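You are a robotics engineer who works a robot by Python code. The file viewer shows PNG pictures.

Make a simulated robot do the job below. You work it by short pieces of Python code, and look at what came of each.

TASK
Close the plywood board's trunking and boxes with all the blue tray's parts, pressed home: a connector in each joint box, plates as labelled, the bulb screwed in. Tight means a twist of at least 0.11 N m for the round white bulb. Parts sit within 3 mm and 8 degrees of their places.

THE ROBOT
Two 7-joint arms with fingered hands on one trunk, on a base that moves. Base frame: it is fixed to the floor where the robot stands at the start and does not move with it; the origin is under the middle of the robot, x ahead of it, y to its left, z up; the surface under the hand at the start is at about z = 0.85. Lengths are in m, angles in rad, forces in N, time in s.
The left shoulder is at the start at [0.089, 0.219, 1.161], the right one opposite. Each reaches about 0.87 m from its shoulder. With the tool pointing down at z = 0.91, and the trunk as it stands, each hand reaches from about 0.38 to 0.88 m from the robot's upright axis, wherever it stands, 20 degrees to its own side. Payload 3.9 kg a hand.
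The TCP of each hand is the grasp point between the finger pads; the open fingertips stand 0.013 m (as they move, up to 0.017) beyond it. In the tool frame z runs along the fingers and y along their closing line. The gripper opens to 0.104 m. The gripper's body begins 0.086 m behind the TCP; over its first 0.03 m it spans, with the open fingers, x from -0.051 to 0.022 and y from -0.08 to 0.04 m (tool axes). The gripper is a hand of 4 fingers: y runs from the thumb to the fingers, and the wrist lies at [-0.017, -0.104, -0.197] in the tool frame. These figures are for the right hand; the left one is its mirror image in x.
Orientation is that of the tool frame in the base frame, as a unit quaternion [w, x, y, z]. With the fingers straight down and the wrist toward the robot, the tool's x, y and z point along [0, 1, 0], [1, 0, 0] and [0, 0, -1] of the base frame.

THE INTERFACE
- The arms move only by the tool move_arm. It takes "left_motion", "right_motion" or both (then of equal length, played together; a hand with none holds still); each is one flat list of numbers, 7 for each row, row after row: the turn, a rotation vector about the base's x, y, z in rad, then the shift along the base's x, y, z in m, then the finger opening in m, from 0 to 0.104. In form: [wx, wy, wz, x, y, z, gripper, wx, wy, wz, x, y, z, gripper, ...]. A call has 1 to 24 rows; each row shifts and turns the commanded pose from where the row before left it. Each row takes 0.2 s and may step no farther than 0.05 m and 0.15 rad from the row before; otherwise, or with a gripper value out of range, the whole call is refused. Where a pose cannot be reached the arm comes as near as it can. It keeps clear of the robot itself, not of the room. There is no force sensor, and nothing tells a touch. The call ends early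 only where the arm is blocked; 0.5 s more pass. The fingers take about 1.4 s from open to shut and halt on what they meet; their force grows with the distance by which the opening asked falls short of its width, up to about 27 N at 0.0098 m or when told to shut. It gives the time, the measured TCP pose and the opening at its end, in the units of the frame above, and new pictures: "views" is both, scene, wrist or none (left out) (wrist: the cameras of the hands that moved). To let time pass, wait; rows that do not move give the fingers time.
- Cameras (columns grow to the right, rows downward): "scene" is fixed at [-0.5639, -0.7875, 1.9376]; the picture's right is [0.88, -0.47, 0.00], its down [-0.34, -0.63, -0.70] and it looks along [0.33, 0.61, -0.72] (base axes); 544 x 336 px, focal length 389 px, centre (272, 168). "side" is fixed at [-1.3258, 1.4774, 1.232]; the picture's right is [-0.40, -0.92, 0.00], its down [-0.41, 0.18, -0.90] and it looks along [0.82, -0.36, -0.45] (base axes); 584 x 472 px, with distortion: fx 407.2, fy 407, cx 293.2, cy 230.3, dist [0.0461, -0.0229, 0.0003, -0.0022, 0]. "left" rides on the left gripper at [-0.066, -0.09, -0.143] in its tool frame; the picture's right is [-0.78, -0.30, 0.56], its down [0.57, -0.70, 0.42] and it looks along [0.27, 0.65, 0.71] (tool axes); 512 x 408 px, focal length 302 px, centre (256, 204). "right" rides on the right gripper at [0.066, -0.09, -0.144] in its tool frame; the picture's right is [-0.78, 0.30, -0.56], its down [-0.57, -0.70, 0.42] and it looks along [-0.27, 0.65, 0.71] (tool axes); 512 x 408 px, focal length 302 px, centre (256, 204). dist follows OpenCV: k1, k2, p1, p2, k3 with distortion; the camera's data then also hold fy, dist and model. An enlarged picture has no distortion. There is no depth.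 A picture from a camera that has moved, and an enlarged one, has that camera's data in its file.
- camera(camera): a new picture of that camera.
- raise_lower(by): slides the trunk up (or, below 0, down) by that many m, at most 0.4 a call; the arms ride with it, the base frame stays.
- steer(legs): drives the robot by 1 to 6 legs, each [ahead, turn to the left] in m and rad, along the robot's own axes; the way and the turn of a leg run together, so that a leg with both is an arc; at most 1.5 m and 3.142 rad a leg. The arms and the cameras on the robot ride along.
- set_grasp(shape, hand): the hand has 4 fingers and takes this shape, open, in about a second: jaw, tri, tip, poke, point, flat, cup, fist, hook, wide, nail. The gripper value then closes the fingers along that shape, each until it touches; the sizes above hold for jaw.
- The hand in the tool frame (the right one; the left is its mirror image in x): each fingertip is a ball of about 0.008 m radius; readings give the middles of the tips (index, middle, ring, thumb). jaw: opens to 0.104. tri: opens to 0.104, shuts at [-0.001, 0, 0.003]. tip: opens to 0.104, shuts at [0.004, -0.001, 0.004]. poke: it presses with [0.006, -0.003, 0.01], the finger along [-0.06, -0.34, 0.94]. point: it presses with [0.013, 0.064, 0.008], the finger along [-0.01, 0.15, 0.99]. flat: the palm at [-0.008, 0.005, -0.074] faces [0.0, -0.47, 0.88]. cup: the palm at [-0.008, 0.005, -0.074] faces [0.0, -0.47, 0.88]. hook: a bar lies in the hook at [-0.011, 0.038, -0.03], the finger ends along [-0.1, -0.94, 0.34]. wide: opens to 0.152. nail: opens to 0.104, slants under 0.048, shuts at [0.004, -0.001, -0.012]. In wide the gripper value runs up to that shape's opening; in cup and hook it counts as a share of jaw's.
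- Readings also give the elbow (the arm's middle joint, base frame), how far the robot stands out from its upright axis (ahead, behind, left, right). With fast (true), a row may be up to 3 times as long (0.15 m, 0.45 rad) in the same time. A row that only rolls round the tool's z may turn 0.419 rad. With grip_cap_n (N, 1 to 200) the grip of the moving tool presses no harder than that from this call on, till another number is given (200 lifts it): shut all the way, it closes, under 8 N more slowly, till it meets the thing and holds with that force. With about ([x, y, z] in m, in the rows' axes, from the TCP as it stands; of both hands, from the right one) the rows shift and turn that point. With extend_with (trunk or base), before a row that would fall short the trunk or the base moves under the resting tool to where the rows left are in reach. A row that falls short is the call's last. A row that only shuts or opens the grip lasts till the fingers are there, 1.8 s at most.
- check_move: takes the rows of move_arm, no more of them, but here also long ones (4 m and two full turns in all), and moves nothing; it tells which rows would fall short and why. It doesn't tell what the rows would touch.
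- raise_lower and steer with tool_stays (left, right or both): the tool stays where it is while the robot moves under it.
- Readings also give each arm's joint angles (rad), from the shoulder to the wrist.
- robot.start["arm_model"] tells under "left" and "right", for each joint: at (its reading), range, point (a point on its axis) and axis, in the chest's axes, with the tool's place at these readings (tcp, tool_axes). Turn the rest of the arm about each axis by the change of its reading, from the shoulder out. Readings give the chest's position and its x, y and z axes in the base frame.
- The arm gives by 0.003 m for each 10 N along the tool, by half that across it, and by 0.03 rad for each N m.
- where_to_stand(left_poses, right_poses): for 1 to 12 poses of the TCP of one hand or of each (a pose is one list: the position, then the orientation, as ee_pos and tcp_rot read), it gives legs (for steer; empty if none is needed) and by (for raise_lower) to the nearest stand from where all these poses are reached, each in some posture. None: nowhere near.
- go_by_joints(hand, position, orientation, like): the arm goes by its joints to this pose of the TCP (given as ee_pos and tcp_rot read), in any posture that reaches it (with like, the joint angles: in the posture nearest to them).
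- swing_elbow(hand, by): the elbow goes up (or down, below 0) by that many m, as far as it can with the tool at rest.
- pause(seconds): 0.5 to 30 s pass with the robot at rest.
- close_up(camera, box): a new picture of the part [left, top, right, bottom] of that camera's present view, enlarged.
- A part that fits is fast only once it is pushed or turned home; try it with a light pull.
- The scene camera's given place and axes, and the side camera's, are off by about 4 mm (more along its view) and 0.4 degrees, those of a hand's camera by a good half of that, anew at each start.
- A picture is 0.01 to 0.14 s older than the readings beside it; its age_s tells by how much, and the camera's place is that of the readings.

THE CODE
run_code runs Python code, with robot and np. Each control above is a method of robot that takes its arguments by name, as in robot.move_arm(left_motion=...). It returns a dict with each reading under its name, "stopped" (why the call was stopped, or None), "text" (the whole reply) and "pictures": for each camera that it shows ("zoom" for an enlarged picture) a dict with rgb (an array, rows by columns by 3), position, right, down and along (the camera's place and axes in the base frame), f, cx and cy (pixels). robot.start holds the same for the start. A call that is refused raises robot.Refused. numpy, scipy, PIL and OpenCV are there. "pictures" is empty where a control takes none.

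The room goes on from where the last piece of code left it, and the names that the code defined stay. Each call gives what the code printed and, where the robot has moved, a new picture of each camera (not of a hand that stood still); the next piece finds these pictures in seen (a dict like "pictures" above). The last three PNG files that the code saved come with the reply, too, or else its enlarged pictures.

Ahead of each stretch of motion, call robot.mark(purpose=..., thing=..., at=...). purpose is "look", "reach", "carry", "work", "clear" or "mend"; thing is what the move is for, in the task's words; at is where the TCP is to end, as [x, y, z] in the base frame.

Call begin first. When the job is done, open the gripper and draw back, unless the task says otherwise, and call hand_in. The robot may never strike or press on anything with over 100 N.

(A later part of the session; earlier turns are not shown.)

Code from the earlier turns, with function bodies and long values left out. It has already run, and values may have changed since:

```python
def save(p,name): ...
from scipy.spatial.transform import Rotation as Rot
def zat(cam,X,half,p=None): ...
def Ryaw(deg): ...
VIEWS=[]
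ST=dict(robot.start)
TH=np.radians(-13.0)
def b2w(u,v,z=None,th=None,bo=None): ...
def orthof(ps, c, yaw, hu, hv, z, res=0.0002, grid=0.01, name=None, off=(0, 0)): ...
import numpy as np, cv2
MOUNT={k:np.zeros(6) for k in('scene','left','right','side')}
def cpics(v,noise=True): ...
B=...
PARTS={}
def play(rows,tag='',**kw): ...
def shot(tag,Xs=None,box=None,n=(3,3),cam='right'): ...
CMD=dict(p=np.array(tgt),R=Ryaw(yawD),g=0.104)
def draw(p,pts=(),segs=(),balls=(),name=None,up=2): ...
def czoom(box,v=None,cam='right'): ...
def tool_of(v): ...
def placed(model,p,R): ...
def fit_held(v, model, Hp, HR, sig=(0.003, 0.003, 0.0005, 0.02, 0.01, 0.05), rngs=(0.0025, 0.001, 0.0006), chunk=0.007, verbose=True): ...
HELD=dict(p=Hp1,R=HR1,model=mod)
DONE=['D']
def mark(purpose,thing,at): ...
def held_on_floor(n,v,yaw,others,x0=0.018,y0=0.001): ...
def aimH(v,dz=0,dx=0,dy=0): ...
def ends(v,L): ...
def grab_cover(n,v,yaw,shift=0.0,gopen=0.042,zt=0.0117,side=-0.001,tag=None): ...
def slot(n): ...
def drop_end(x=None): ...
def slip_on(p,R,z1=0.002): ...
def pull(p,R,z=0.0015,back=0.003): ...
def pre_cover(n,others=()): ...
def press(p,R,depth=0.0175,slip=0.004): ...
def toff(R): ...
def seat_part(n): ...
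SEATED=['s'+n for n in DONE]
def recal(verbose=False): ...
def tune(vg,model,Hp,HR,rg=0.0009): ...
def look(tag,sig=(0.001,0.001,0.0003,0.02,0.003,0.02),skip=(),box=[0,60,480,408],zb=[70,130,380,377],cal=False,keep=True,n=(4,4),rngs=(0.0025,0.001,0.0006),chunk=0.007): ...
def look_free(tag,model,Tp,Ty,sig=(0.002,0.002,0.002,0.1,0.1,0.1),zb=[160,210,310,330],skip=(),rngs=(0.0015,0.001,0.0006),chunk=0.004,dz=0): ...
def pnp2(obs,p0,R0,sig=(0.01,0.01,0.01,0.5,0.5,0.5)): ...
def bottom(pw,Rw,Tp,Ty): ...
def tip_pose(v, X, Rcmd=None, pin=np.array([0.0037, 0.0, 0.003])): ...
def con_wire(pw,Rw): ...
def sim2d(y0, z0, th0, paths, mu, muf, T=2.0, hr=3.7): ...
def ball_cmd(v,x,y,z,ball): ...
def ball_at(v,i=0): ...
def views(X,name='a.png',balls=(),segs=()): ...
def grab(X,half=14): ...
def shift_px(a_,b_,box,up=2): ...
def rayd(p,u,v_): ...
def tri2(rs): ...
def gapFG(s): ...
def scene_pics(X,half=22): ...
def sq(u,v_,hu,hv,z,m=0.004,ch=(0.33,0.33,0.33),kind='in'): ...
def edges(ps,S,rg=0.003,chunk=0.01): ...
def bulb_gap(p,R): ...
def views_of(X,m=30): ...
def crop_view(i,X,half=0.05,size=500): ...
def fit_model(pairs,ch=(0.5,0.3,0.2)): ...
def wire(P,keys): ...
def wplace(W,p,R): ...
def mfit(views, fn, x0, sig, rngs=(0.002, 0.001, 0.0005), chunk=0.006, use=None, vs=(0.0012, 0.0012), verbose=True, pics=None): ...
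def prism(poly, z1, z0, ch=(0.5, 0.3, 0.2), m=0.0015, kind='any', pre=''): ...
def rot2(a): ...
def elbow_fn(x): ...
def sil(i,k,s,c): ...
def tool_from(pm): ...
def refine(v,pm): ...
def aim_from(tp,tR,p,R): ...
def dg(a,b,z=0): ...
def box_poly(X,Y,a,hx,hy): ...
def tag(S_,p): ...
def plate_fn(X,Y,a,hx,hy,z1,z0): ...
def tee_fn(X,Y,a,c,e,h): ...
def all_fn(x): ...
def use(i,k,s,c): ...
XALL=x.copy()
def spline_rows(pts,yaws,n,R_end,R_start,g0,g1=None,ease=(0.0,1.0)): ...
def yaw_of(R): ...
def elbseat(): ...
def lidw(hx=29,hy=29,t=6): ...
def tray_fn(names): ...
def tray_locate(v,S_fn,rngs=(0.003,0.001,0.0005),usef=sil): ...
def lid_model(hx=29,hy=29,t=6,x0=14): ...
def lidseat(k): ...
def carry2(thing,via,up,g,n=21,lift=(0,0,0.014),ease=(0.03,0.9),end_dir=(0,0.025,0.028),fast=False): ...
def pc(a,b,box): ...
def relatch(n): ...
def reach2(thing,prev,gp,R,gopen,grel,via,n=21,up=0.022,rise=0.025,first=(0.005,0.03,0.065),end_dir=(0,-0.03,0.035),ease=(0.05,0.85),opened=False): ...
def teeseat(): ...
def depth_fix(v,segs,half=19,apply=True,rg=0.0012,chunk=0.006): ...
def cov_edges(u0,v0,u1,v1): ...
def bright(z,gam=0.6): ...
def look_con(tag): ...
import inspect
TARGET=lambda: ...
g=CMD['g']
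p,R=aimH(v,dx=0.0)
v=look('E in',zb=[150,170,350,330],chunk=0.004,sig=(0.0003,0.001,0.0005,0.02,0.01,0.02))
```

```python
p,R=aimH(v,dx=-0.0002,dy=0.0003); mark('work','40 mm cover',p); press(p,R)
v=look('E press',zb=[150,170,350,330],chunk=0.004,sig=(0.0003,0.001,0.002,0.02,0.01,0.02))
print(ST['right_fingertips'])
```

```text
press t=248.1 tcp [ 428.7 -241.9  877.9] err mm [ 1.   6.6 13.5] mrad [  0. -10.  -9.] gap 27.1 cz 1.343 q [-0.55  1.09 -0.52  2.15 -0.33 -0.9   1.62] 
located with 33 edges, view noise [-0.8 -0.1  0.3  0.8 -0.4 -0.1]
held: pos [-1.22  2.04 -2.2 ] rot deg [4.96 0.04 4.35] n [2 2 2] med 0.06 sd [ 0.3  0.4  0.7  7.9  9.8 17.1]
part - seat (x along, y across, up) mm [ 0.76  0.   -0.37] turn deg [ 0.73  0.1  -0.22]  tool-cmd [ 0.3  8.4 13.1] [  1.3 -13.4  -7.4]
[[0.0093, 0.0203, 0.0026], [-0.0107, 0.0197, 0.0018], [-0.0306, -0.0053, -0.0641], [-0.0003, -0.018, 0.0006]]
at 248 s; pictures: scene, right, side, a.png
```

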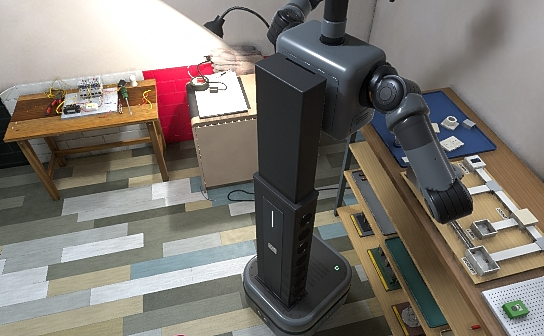

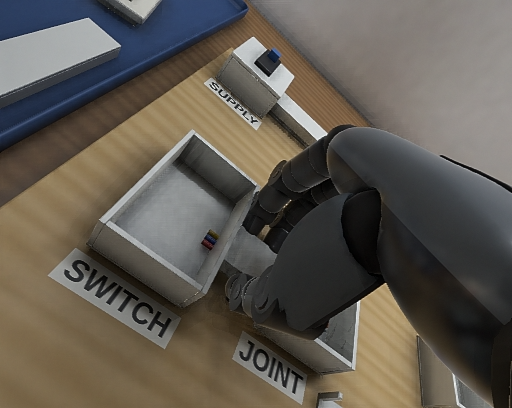

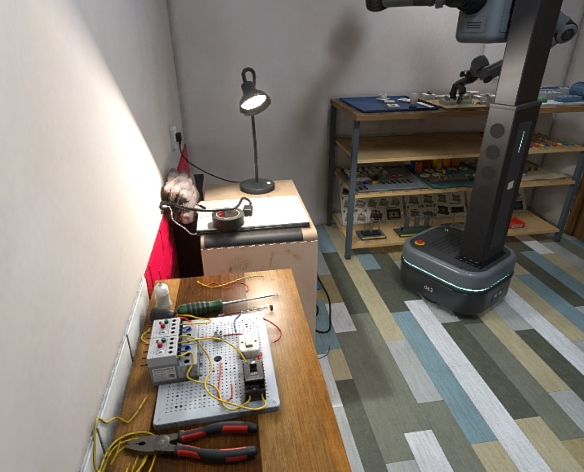

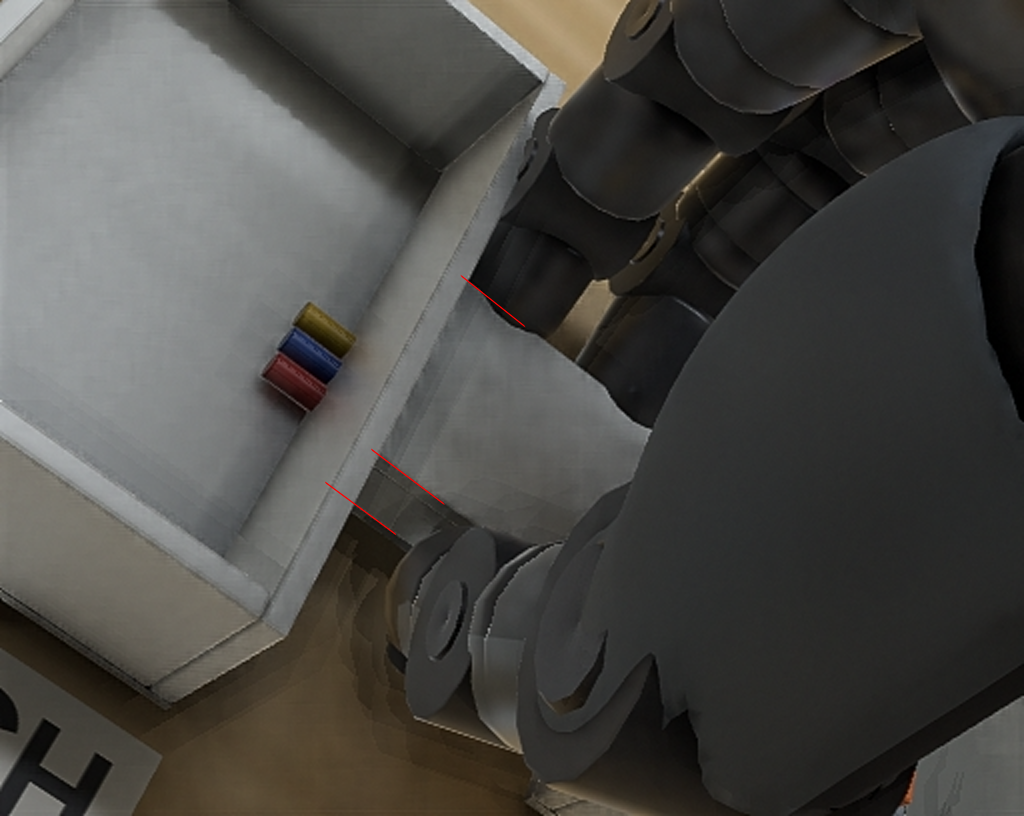

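```python
pull(p,R,0.001)
v=look('E pull',zb=[150,170,350,330],chunk=0.004,sig=(0.0003,0.001,0.002,0.02,0.01,0.02))
print(ST['right_fingertips'])
```

```text
pull t=249.0 tcp [ 427.6 -242.1  882.7] err mm [-0.1  6.4 -0.2] mrad [ 3.  5. -7.] gap 24.0 cz 1.343 q [-0.56  1.11 -0.51  2.18 -0.3  -0.92  1.6 ] 
located with 30 edges, view noise [-0.6 -1.  -0.5 -0.5 -0.2  0.5]
held: pos [-1.22  1.82  1.44] rot deg [4.76 0.01 4.19] n [0 3 1] med 0.01 sd [ 0.3  0.7  1.3 11.7  9.8 15.5]
part - seat (x along, y across, up) mm [ 0.16  0.2  -0.69] turn deg [ 1.6  -0.09  0.  ]  tool-cmd [ 0.4  7.8 -2.1] [ 2.8  5.5 -6.3]
[[0.0087, 0.0213, 0.0043], [-0.0113, 0.0205, 0.0029], [-0.0306, -0.0053, -0.0641], [0.0, -0.0185, 0.0025]]
at 249 s; pictures: scene, right, left, side, a.png
```

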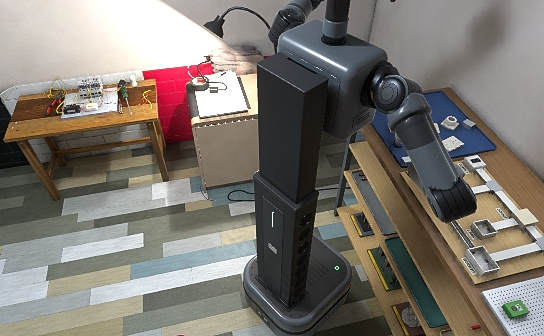

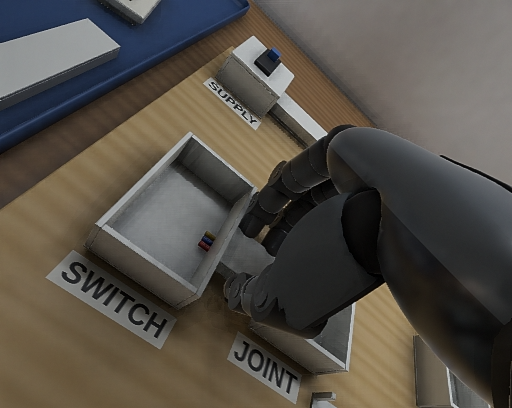

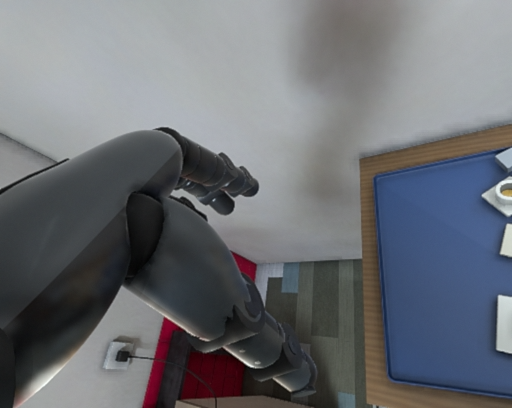

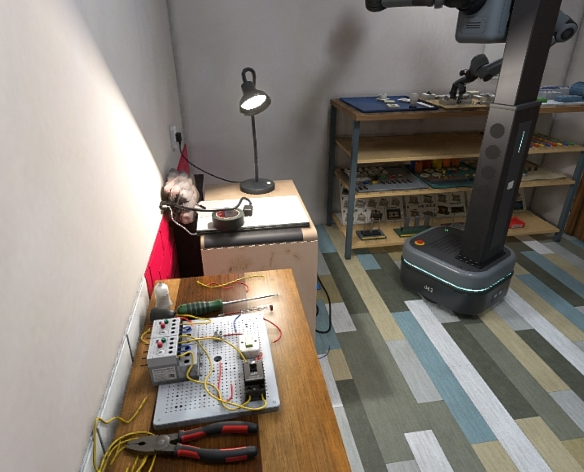

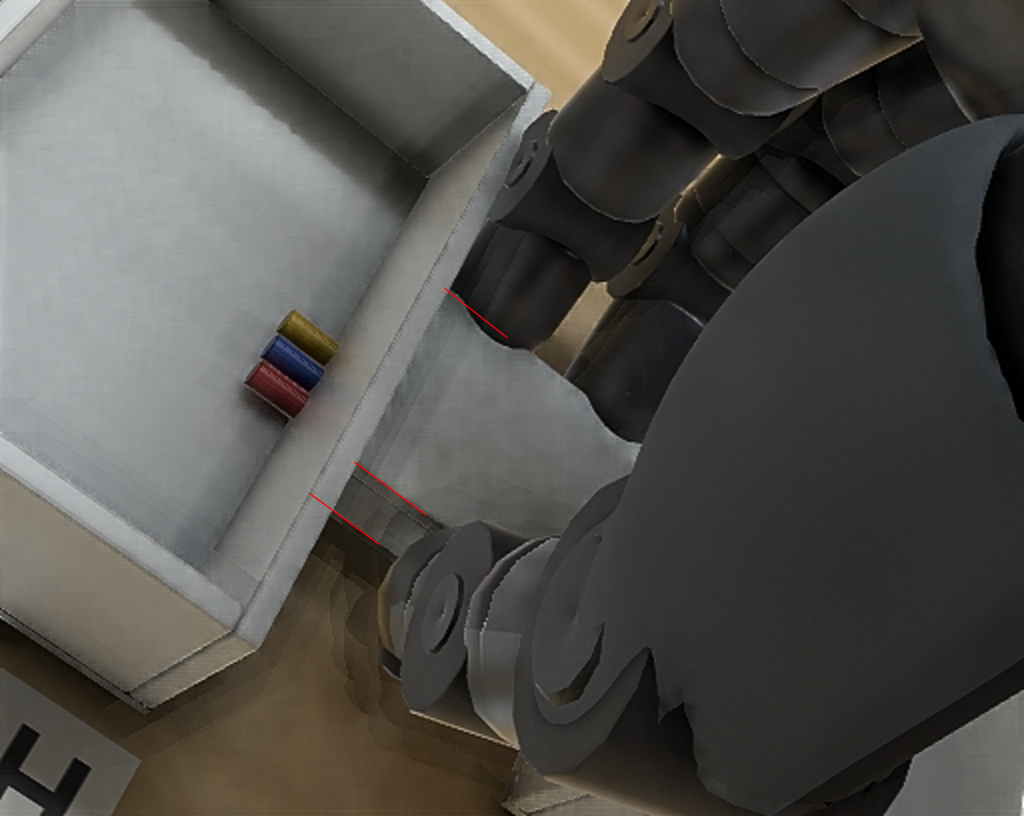

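```python
DONE.append('E'); seat_part('E'); SEATED.append('sE')
print({k:{a:round(float(b),4) for a,b in x.items() if np.isscalar(b)} for k,x in PARTS.items() if k in('H',)})
print(PARTS.keys()); print({k:(round(float(x),4) if np.isscalar(x) else x) for k,x in B.items()})
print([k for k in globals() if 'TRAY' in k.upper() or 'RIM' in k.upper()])
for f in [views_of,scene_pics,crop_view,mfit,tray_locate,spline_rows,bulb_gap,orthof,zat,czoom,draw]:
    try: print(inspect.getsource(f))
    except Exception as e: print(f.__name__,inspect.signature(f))
```

```text
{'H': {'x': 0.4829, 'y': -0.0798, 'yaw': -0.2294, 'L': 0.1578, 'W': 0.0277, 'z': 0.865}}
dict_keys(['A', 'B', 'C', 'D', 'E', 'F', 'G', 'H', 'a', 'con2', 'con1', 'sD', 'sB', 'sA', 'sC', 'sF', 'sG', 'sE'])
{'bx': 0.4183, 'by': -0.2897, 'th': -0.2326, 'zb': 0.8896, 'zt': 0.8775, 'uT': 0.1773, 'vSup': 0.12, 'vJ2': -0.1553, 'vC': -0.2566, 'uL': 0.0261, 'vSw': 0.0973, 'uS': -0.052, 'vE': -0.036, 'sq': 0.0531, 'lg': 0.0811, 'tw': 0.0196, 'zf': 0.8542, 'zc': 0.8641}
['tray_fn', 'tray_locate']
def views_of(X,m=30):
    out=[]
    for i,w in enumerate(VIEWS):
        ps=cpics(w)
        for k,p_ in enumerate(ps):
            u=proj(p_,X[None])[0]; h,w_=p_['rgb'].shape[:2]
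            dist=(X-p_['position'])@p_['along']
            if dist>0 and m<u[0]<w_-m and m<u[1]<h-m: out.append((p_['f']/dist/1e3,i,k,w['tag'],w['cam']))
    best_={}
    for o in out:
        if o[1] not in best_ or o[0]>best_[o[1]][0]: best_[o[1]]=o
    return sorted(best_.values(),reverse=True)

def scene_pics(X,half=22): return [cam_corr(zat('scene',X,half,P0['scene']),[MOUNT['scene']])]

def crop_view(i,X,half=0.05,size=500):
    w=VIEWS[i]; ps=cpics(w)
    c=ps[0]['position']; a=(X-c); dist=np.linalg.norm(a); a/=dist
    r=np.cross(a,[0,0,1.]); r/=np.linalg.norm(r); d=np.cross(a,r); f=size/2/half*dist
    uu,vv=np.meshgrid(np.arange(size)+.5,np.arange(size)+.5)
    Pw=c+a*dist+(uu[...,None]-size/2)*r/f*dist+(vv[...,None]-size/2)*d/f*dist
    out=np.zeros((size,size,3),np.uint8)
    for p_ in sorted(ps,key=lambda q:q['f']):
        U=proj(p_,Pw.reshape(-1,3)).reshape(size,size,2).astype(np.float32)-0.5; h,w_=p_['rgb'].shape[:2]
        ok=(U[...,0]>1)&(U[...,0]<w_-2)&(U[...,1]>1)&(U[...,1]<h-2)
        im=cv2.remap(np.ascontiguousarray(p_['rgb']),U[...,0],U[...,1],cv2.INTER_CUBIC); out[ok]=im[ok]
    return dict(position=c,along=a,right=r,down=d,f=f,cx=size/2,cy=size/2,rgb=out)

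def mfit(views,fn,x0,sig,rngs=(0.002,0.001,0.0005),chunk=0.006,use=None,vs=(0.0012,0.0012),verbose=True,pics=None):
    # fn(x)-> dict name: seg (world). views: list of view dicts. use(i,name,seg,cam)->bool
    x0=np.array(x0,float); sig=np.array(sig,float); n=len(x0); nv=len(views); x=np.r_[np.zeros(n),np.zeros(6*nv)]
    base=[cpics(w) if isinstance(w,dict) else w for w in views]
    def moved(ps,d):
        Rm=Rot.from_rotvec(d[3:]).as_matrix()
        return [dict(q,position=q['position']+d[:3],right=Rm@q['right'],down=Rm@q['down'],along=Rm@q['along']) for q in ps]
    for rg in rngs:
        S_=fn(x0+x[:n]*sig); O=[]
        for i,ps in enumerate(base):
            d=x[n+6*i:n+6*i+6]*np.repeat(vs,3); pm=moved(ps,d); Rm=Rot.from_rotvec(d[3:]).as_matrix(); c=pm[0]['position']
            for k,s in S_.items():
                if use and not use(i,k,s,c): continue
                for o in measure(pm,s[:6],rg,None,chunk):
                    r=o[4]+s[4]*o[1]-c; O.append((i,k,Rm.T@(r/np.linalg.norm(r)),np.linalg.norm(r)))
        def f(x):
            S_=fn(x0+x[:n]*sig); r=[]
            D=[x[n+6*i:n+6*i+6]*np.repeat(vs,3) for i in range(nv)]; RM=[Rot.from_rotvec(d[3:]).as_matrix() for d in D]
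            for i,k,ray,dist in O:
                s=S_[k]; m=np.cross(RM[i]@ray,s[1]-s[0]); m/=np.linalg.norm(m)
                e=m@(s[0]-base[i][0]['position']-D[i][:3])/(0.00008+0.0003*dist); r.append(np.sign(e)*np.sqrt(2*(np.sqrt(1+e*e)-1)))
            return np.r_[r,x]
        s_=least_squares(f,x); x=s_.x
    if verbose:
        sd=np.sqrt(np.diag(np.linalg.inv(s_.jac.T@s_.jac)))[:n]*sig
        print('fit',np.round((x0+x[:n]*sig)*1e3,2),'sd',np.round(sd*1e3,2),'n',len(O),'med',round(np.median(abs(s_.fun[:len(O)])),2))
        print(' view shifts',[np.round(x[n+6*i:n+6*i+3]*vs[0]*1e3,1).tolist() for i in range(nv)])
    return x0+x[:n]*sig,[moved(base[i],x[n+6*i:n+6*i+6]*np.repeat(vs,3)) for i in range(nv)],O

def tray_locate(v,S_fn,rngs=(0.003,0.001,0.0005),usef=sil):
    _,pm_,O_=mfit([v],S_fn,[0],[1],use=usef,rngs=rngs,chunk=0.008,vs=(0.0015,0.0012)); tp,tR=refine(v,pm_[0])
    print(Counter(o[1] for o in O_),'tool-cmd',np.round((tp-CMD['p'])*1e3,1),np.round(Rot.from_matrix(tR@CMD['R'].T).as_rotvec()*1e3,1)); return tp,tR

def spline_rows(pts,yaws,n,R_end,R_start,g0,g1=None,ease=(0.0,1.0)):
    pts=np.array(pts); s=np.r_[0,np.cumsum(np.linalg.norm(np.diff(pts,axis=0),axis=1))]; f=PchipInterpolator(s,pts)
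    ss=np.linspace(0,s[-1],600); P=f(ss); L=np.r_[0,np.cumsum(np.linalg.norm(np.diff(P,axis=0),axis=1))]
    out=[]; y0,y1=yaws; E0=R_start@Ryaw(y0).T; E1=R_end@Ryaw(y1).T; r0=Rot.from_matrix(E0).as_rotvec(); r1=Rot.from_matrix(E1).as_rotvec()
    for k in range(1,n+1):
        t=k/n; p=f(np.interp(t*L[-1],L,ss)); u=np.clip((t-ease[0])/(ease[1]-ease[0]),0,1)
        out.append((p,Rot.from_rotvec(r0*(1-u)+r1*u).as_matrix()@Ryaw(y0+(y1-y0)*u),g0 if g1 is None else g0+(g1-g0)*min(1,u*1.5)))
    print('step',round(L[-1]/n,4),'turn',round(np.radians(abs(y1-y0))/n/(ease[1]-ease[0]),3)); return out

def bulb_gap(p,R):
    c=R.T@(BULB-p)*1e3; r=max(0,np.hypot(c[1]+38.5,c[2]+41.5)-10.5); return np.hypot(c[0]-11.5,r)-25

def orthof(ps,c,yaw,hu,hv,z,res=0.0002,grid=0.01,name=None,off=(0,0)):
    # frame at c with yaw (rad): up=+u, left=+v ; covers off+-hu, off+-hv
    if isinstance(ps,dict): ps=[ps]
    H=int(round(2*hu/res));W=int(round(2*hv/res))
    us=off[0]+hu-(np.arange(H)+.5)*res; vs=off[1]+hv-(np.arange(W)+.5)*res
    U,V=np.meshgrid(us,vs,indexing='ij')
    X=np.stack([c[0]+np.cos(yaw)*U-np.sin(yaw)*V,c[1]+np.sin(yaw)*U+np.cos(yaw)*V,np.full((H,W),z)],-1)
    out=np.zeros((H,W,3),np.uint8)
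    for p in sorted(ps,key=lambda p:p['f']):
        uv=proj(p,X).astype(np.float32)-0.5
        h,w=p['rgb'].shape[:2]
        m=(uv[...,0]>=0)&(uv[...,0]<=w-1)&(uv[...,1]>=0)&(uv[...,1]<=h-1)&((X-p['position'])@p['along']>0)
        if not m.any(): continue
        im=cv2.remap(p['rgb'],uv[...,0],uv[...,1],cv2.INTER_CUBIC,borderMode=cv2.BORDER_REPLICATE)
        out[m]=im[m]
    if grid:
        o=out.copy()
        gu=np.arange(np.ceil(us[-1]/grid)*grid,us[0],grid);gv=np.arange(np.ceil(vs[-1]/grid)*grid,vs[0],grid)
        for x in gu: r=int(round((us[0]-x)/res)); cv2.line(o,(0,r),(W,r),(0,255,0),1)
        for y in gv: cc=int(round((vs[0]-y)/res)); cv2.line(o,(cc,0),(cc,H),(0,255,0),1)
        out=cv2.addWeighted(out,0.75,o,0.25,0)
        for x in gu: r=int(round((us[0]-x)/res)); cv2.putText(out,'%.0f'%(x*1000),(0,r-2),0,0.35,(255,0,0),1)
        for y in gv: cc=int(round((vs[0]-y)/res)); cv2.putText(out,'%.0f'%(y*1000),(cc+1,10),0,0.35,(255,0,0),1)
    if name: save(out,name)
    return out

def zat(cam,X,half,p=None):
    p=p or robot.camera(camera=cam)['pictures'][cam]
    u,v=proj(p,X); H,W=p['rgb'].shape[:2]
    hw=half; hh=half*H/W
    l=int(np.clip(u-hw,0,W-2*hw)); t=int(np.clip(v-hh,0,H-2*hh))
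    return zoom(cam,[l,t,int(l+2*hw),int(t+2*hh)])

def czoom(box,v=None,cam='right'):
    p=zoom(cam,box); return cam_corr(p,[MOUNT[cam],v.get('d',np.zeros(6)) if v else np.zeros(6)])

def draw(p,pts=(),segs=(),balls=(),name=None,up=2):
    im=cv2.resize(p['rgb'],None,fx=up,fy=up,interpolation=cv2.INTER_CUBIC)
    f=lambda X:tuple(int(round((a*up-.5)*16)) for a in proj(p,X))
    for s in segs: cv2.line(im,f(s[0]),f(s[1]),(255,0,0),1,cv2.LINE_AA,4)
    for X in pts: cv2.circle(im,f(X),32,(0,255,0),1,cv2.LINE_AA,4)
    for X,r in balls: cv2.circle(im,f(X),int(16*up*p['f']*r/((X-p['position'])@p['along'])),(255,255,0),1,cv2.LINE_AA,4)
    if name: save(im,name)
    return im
at 249 s; pictures: none, as the robot has not moved
```

```python
P=PARTS['H']; XH=np.array([P['x'],P['y'],0.865])
vw=views_of(XH); print(vw[:12])
ims=[]
for o in vw[:4]:
    ims.append(orthof(cpics(VIEWS[o[1]]),XH,P['yaw'],0.09,0.06,0.865,res=0.0003))
save(np.concatenate(ims[:2],1),'a.png'); save(np.concatenate(ims[2:4],1),'b.png')
```

```text
[(np.float64(6.5656951307991855), 59, 16, 'F grip', 'right'), (np.float64(6.383894555247134), 114, 1, 'E low2', 'right'), (np.float64(6.288205477092327), 66, 16, 'G grip', 'right'), (np.float64(6.061867366475469), 58, 12, 'F pre', 'right'), (np.float64(5.96295731637328), 112, 1, 'E hover', 'right'), (np.float64(5.824528823322174), 65, 12, 'G pre', 'right'), (np.float64(5.685846418197468), 57, 12, 'G pre', 'right'), (np.float64(3.303064678357238), 32, 9, 'A pull2', 'right'), (np.float64(3.2961664190214055), 30, 5, 'A pull', 'right'), (np.float64(3.2823802156416373), 29, 5, 'A in', 'right'), (np.float64(3.2103370783328478), 28, 5, 'A low', 'right'), (np.float64(3.1092112953218534), 27, 5, 'A hover', 'right')]
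at 249 s; pictures: a.png, b.png
```

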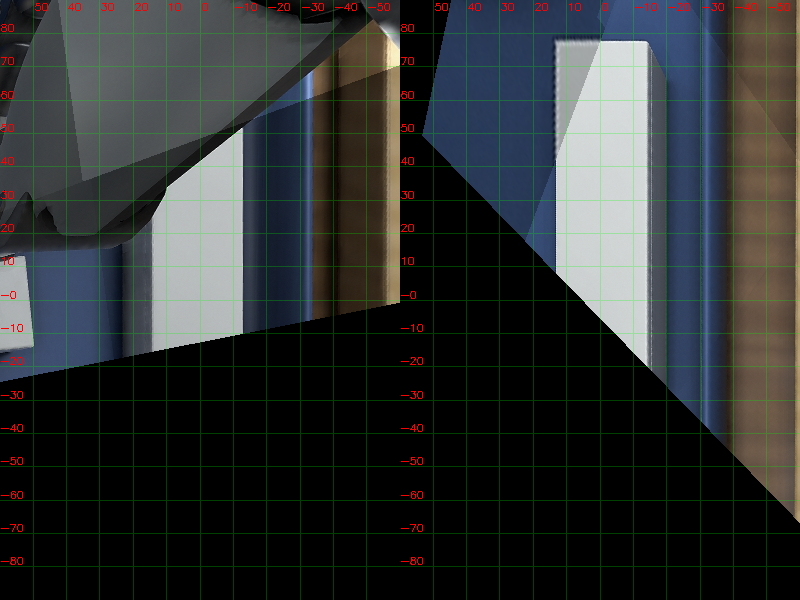

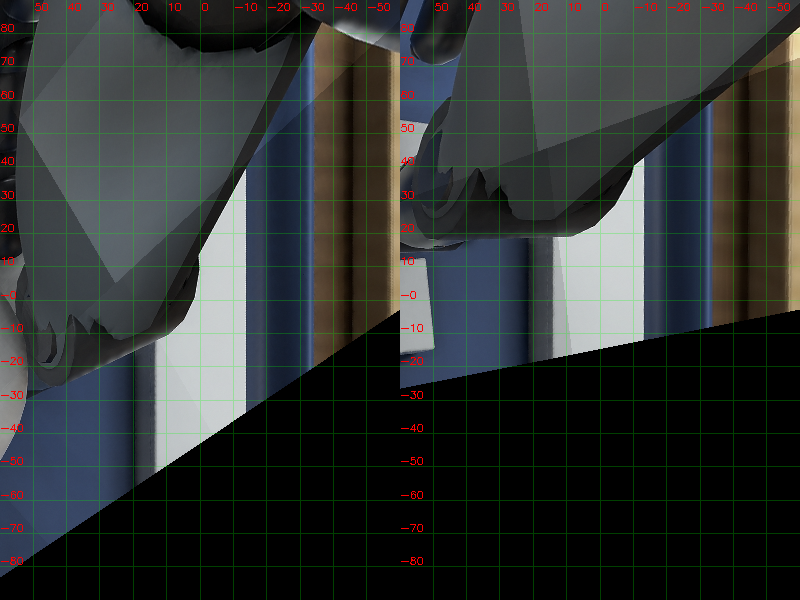

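```python
P=PARTS['H']; yaw=np.degrees(P['yaw'])+90; R0=Ryaw(yaw); print(yaw)
gp=np.array([P['x'],P['y'],B['zf']+0.012])+R0[:,0]*0.001+R0[:,1]*0.0025
WOFF=np.array([-0.0005,0.0075,0.001])
reach2('158 mm cover','40 mm cover',gp,R0,0.033,0.036,[(0.452,-0.165,0.940)],n=14,up=0.022,rise=0.025,first=(0.002,0.008,0.02),end_dir=(-0.006,-0.018,0.028),ease=(0.08,0.95))
v=pre_cover('H')
print(PARTS['H'])
```

```text
76.85409343344018
step 0.014 turn 0.123
open t=250.4 tcp [ 427.7 -242.1  884.2] err mm [0.  6.4 1.3] mrad [ 3.  5. -4.] gap 37.6 cz 1.342 q [-0.56  1.11 -0.5   2.18 -0.3  -0.92  1.6 ] 
pre t=254.1 tcp [482.1 -77.  889.1] err mm [-0.9  7.6  1.9] mrad [  0.   4. -13.] gap 34.9 cz 1.342 q [ 0.63  1.34 -1.35  2.05  1.15 -0.37 -0.16] 
[[0.0083, 0.0235, 0.0037], [-0.0105, 0.0258, 0.0038], [-0.0295, -0.007, -0.0544], [0.0, -0.0253, 0.0012]]
Counter({'H_2': 12, 'H_3': 12, 'H_b3': 12, 'H_1': 3, 'H_0': 1}) [ 0.7 -1.   0.1 -0.   0.2 -0.7] tool-cmd [-1.5  8.6  1.4]
{'x': np.float64(0.4829343650489731), 'y': np.float64(-0.0797538203238426), 'yaw': np.float64(-0.22943935274601188), 'L': np.float64(0.15781398049612755), 'W': 0.0277, 'z': 0.865}
at 254 s; pictures: scene, right, side, a.png
```

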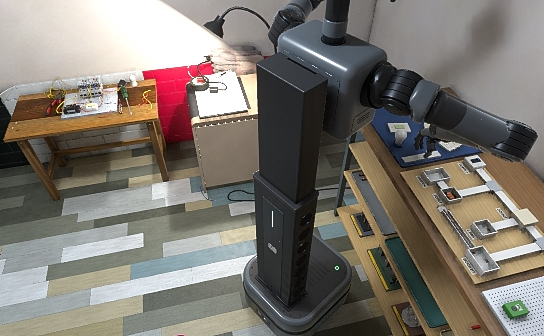

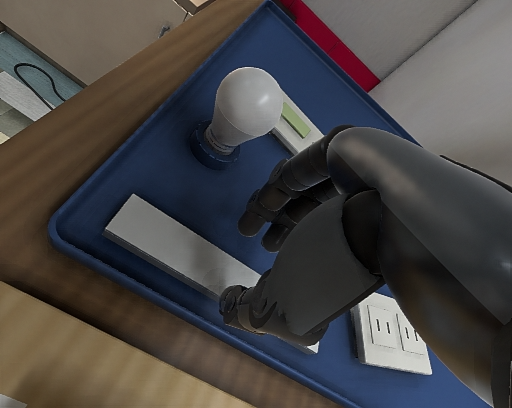

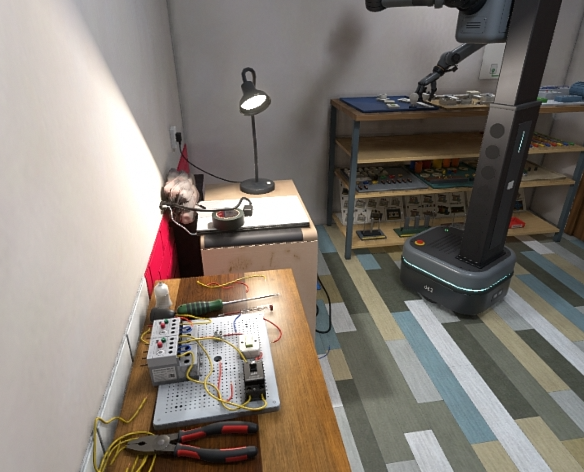

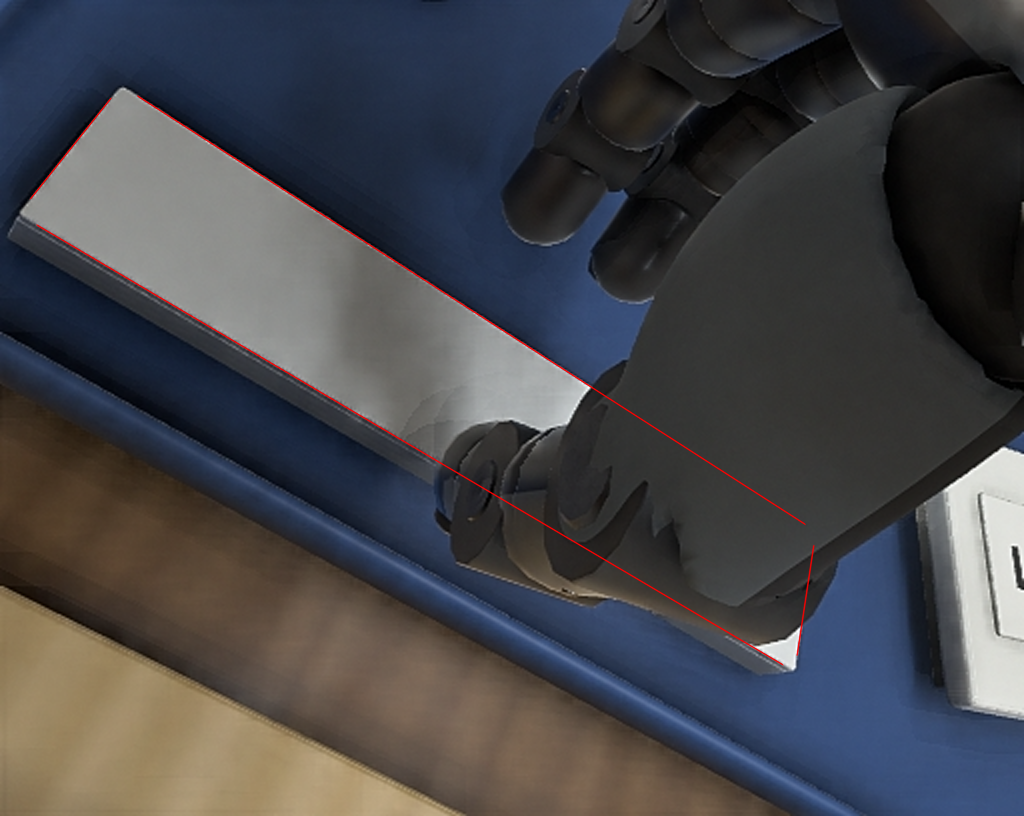

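```python
vb1=shot('bulb from H',box=[160,40,330,190],n=(2,2)); vb1['d']=v['d']
zp=czoom([160,50,330,185],v); save(zp['rgb'],'b.png')
Tp=slot('E')[0]; sp=scene_pics(Tp,40)[0]; save(sp['rgb'],'c.png')
v=grab_cover('H',v,yaw,shift=0.001,gopen=0.033,zt=0.0122,side=0.0036)
held_on_floor('H',v,yaw,[],x0=0.018,y0=0.001)
```

```text
grip t=256.1 tcp [484.2 -78.4 866.3] err mm [-0.1  6.2  1.3] mrad [  1.   1. -11.] gap 23.6 cz 1.341 q [ 0.64  1.29 -1.39  1.99  1.16 -0.34 -0.2 ] 
[[0.0075, 0.0191, 0.0034], [-0.0111, 0.0184, 0.0032], [-0.0307, -0.007, -0.0608], [-0.0011, -0.0191, 0.0016]]
before [ 0.2 -2.2  3.2]
held: pos [-0.15  0.86  2.73] rot deg [-0.1   0.18  0.12] n [8 8 3 8 2] med 0.02 sd [0.1 0.1 0.2 2.4 1.9 1.2]
at 256 s; pictures: scene, right, side, b.png, c.png, a.png
```

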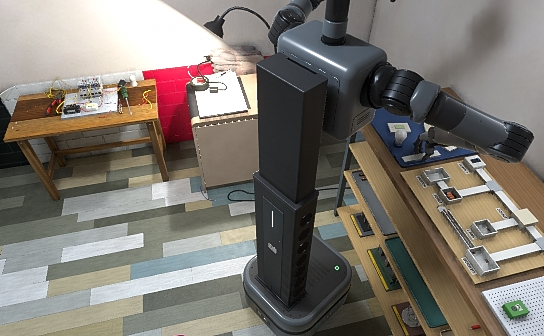

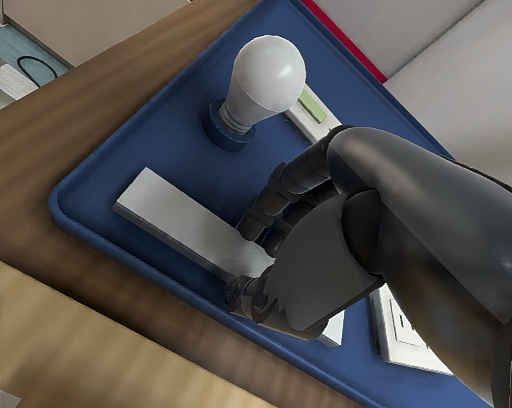

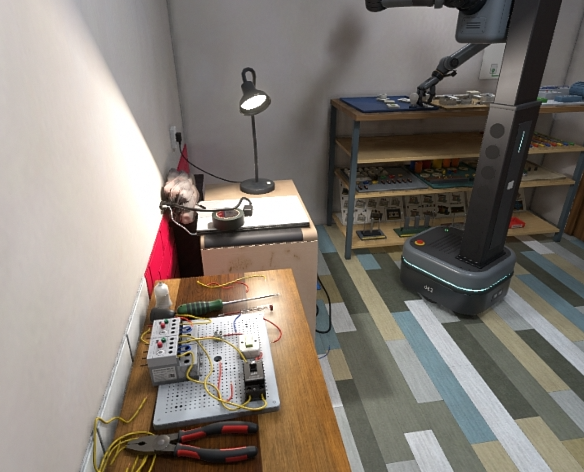

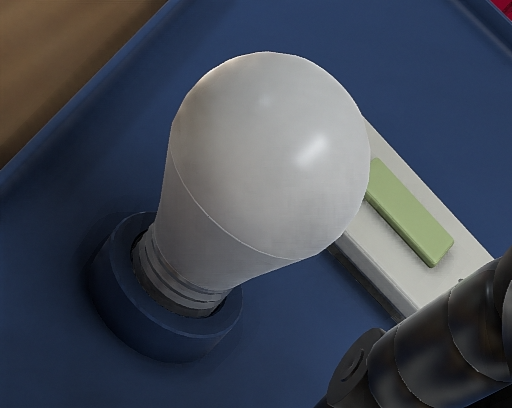

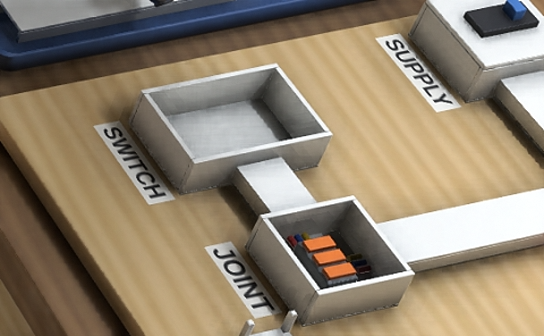

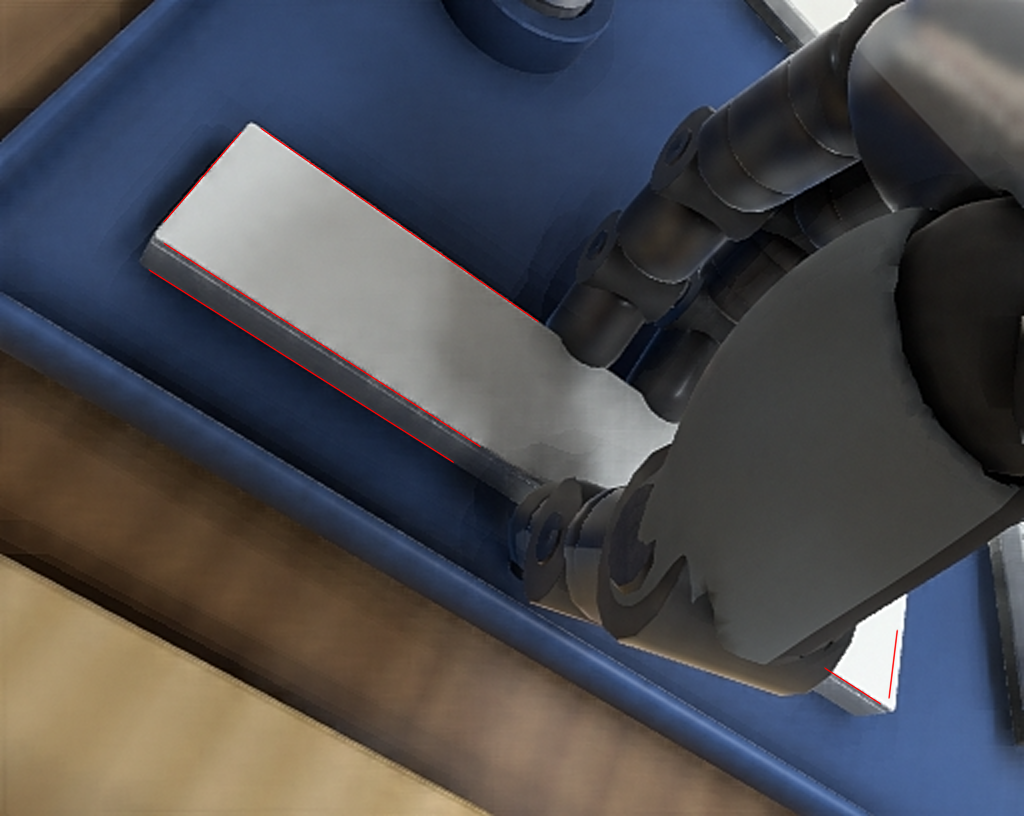

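```python
tp,tR=tool_of(v); L=PARTS['H']['L']; W=0.0277; a=np.array; ch=(0.6,0.3,0.1)
HELD['model'][5]=(a([-L/2,-W/2+.002,0]),a([-L/2,0.004,0]),'any',0,a([1.,0,0]),ch)
print([ (np.round(s[0]*1e3,1),np.round(s[1]*1e3,1)) for s in HELD['model']])
m2=tune(v,HELD['model'],HELD['p'],HELD['R'],rg=0.003)
zp=czoom([300,290,380,360],v); im1=draw(zp,segs=placed(HELD['model'],tp+tR@HELD['p'],tR@HELD['R']),up=1)
zp=czoom([100,160,180,230],v); im2=draw(zp,segs=placed(HELD['model'],tp+tR@HELD['p'],tR@HELD['R']),up=1)
save(np.concatenate([im1,im2],1),'a.png')
print(MOUNT['right'], v.get('d'))
```

```text
[(array([18. , 13.8,  0. ]), array([76.9, 13.8,  0. ])), (array([ 18. , -13.8,   0. ]), array([ 76.9, -13.8,   0. ])), (array([ 78.9, -10.8,   0. ]), array([78.9, 10.8,  0. ])), (array([ 18. , -13.8,  10. ]), array([ 76.9, -13.8,  10. ])), (array([-62. , -13.8,   0. ]), array([-76.9, -13.8,   0. ])), (array([-78.9, -11.8,   0. ]), array([-78.9,   4. ,   0. ]))]
edge offsets [np.float64(-0.05), np.float64(-0.01), np.float64(-0.01), np.float64(-0.02), np.float64(0.0), np.float64(-1.6)]
[ 0.00122587  0.00156834  0.00076156 -0.00065457 -0.00097498  0.00071225] None
at 256 s; pictures: a.png
```

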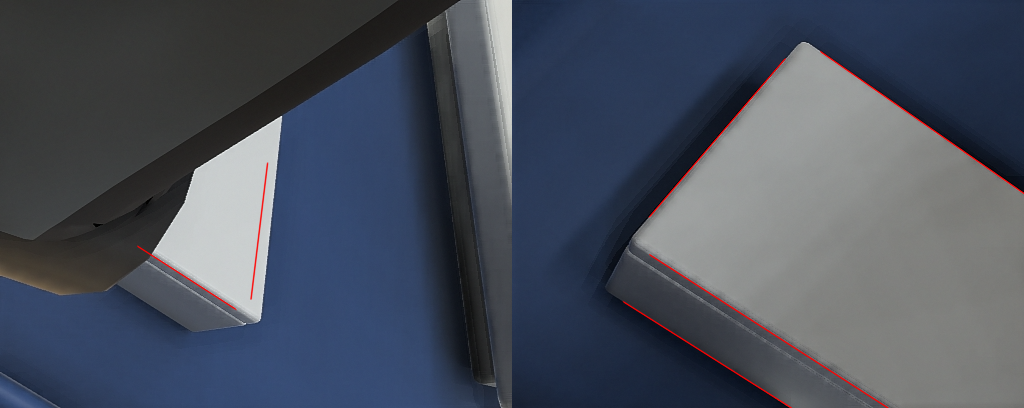

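```python
for sg in [(0.003,0.003,0.002,0.003,0.002,0.05),(0.003,0.003,0.0005,0.003,0.02,0.05),(0.003,0.003,0.002,0.02,0.02,0.05)]:
    Hp,HR=fit_held(v,HELD['model'],HELD['p'],HELD['R'],sig=sg,rngs=(0.003,0.0015,0.0006),chunk=0.005)
print([ (i,w['tag']) for i,w in enumerate(VIEWS)][-8:])
print(XALL)
```

```text
held: pos [-0.26  0.23  1.6 ] rot deg [ 0.05 -0.05  0.23] n [ 9 12  4 12  3  3] med 0.04 sd [0.1 0.1 0.1 2.2 1.6 1. ]
held: pos [-0.15  0.43  1.94] rot deg [-0.1  -0.44  0.44] n [12 12  4 12  3  3] med 0.01 sd [0.1 0.1 0.1 2.3 2.2 1.3]
held: pos [-0.16  0.39  1.87] rot deg [-0.06 -0.39  0.42] n [12 11  4 12  3  3] med 0.01 sd [0.1 0.1 0.1 3.6 2.6 1.4]
[(113, 'E low'), (114, 'E low2'), (115, 'E in'), (116, 'E press'), (117, 'E pull'), (118, 'H pre'), (119, 'bulb from H'), (120, 'H grip')]
[ 0.6922081   0.23328955 -0.34873744  0.01693834  0.00797498  0.01877319
  0.61115682  0.16041817 -0.44585654  0.61462203  0.2402164   0.01897151
  0.02889058  0.01265942  0.00691286  0.55726873  0.18217203  1.42095662
  0.01992224]
at 256 s; pictures: none, as the robot has not moved
```

```python
HELD.update(p=Hp,R=HR)
HELD['R']=Rot.from_rotvec([0.026,0,0]).as_matrix()@HELD['R']; HELD['p']=HELD['p']+[0,-0.0009,0]
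TARGET=lambda: slot('H'); print(slot('H'))
WOFF=np.array([-0.001,0.0085,0.001])
carry2('158 mm cover',[(0.478,-0.095,0.915),(0.445,-0.18,0.938),(0.385,-0.305,0.938)],0.026,CMD['g'],n=19,ease=(0.08,0.9),end_dir=(0.012,0.028,0.022))
v=look('H hover',chunk=0.006,sig=(0.001,0.001,0.0005,0.02,0.01,0.02))
```

```text
(array([ 0.33651489, -0.40901131,  0.88013685]), np.float64(-13.326330347435821), np.float64(0.1593))
step 0.0208 turn 0.101
hover t=261.0 tcp [ 338.9 -411.5  909.9] err mm [0.9 6.  2.9] mrad [  6.   4. -10.] gap 24.1 cz 1.343 q [-1.14  0.61  0.18  2.24  0.19 -0.55  0.74] 
[[0.0078, 0.0189, 0.0042], [-0.0111, 0.0184, 0.0032], [-0.0286, -0.0052, -0.0646], [0.0005, -0.0193, 0.0029]]
located with 52 edges, view noise [-0.1  0.1 -0.7 -1.2  0.7 -1.7]
held: pos [-0.2  -0.07  1.78] rot deg [ 1.72 -0.44  0.78] n [10 10  4 10  1  3] med 0.01 sd [0.1 0.1 0.2 3.6 2.7 1.6]
part - seat (x along, y across, up) mm [-0.52  1.83 27.14] turn deg [ 0.69  0.32 -0.9 ]  tool-cmd [0.2 7.7 2. ] [ 7.8  5.4 -9.2]
at 261 s; pictures: scene, right, side, a.png
```

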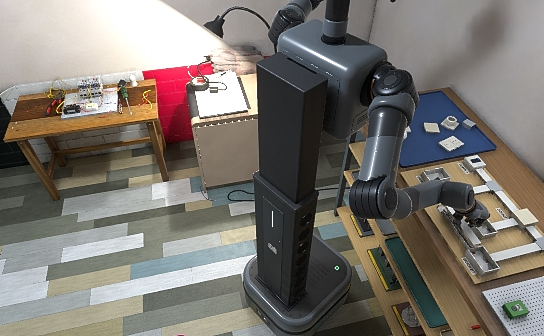

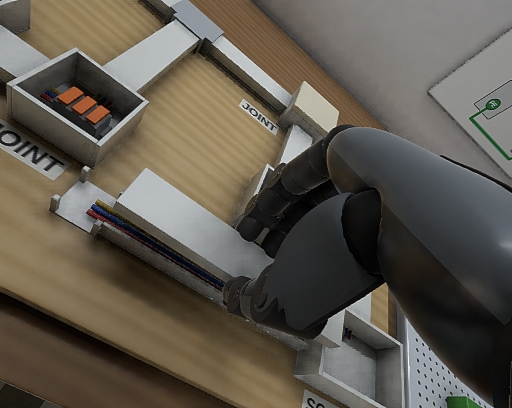

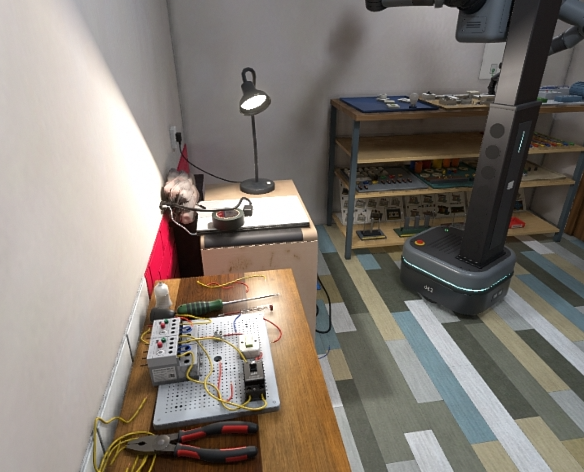

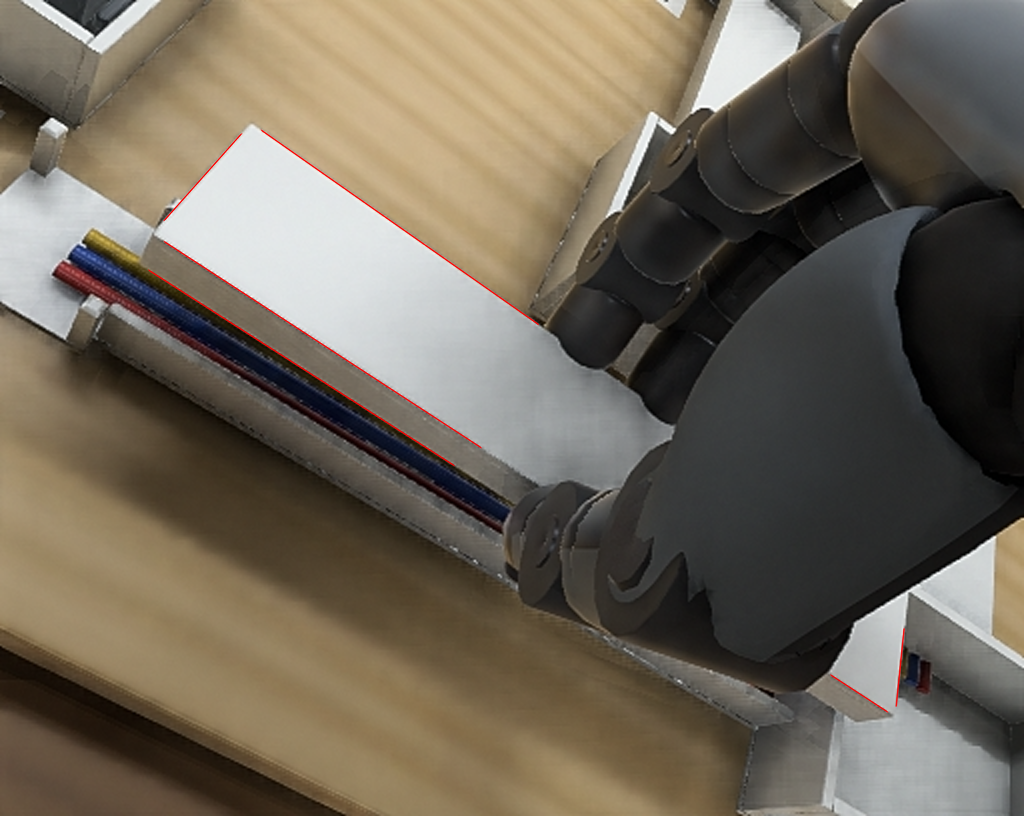

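```python
vH=v; iH=len(VIEWS)-1
Xe=b2w(B['uS'],-0.042,0.875)
vw=views_of(Xe); print(vw[:10])
zp=czoom([35,150,135,250],v); save(zp['rgb'],'c.png')
ims=[orthof(cpics(v),b2w(0,0,0),TH,0.03,0.035,z,res=0.00012,grid=0.005,off=(-0.052,-0.045)) for z in (0.8665,0.8785)]
save(np.concatenate(ims,1),'a.png')
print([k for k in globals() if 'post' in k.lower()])
```

```text
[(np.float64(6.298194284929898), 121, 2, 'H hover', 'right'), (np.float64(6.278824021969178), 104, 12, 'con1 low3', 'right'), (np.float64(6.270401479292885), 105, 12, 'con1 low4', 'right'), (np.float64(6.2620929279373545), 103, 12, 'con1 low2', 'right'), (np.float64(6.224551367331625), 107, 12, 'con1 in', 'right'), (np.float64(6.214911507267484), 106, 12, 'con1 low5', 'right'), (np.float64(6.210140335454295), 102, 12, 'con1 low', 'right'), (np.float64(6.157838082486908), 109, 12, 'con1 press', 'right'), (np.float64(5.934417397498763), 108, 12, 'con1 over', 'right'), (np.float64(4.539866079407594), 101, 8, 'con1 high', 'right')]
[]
at 261 s; pictures: c.png, a.png
```

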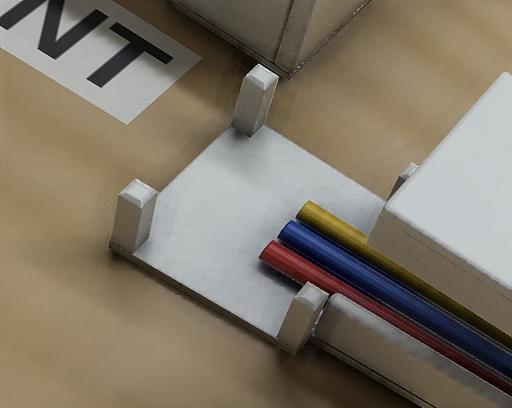

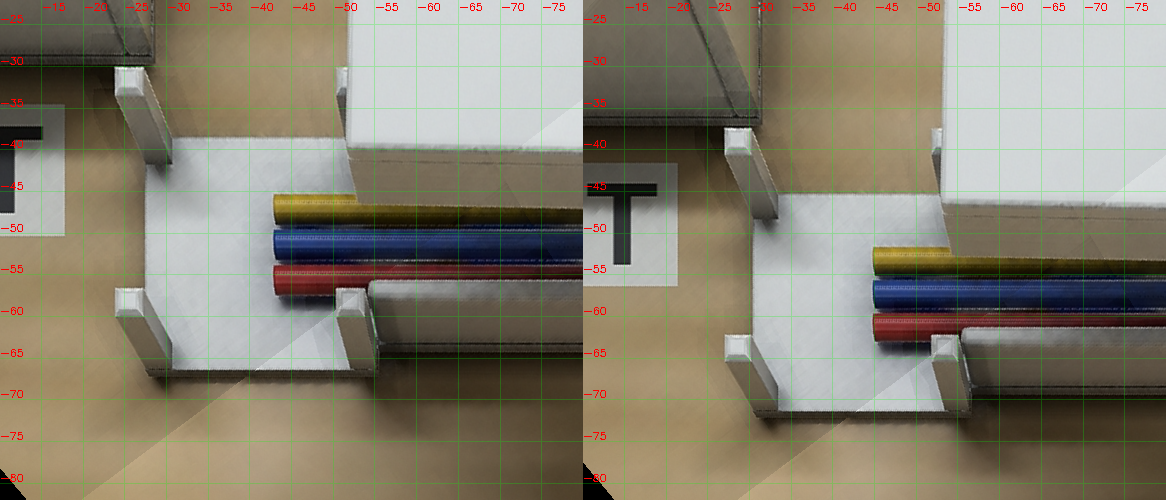

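```python
B['vE']=-0.0412
p,R=aimH(v,dx=0.0012); g=CMD['g']
play([(p+[0,0,0.024],R,g),(p+[0,0,0.0215],R,g)],'low')
v=look('H low',chunk=0.006,sig=(0.001,0.001,0.0003,0.02,0.005,0.02)); ends(v,0.158)
```

```text
low t=261.6 tcp [ 337.7 -408.1  904.4] err mm [1.1 7.3 3. ] mrad [-1.  5. -7.] gap 24.1 cz 1.343 q [-1.13  0.58  0.16  2.22  0.15 -0.53  0.73] 
located with 49 edges, view noise [-1.   0.6  0.8 -1.1 -0.6  0.5]
held: pos [-0.22 -0.04  1.84] rot deg [ 1.71 -0.46  0.8 ] n [10 10  4 10  2  3] med 0.01 sd [0.1 0.1 0.1 3.4 2.4 1.4]
part - seat (x along, y across, up) mm [2.04e+00 1.00e-02 2.12e+01] turn deg [-0.19 -0.39  0.07]  tool-cmd [0.4 8.6 1.8] [ 0.7  4.1 -7.6]
end heights (+x,-x) [np.float64(20.66), np.float64(21.74)]
at 262 s; pictures: scene, right, side, a.png
```

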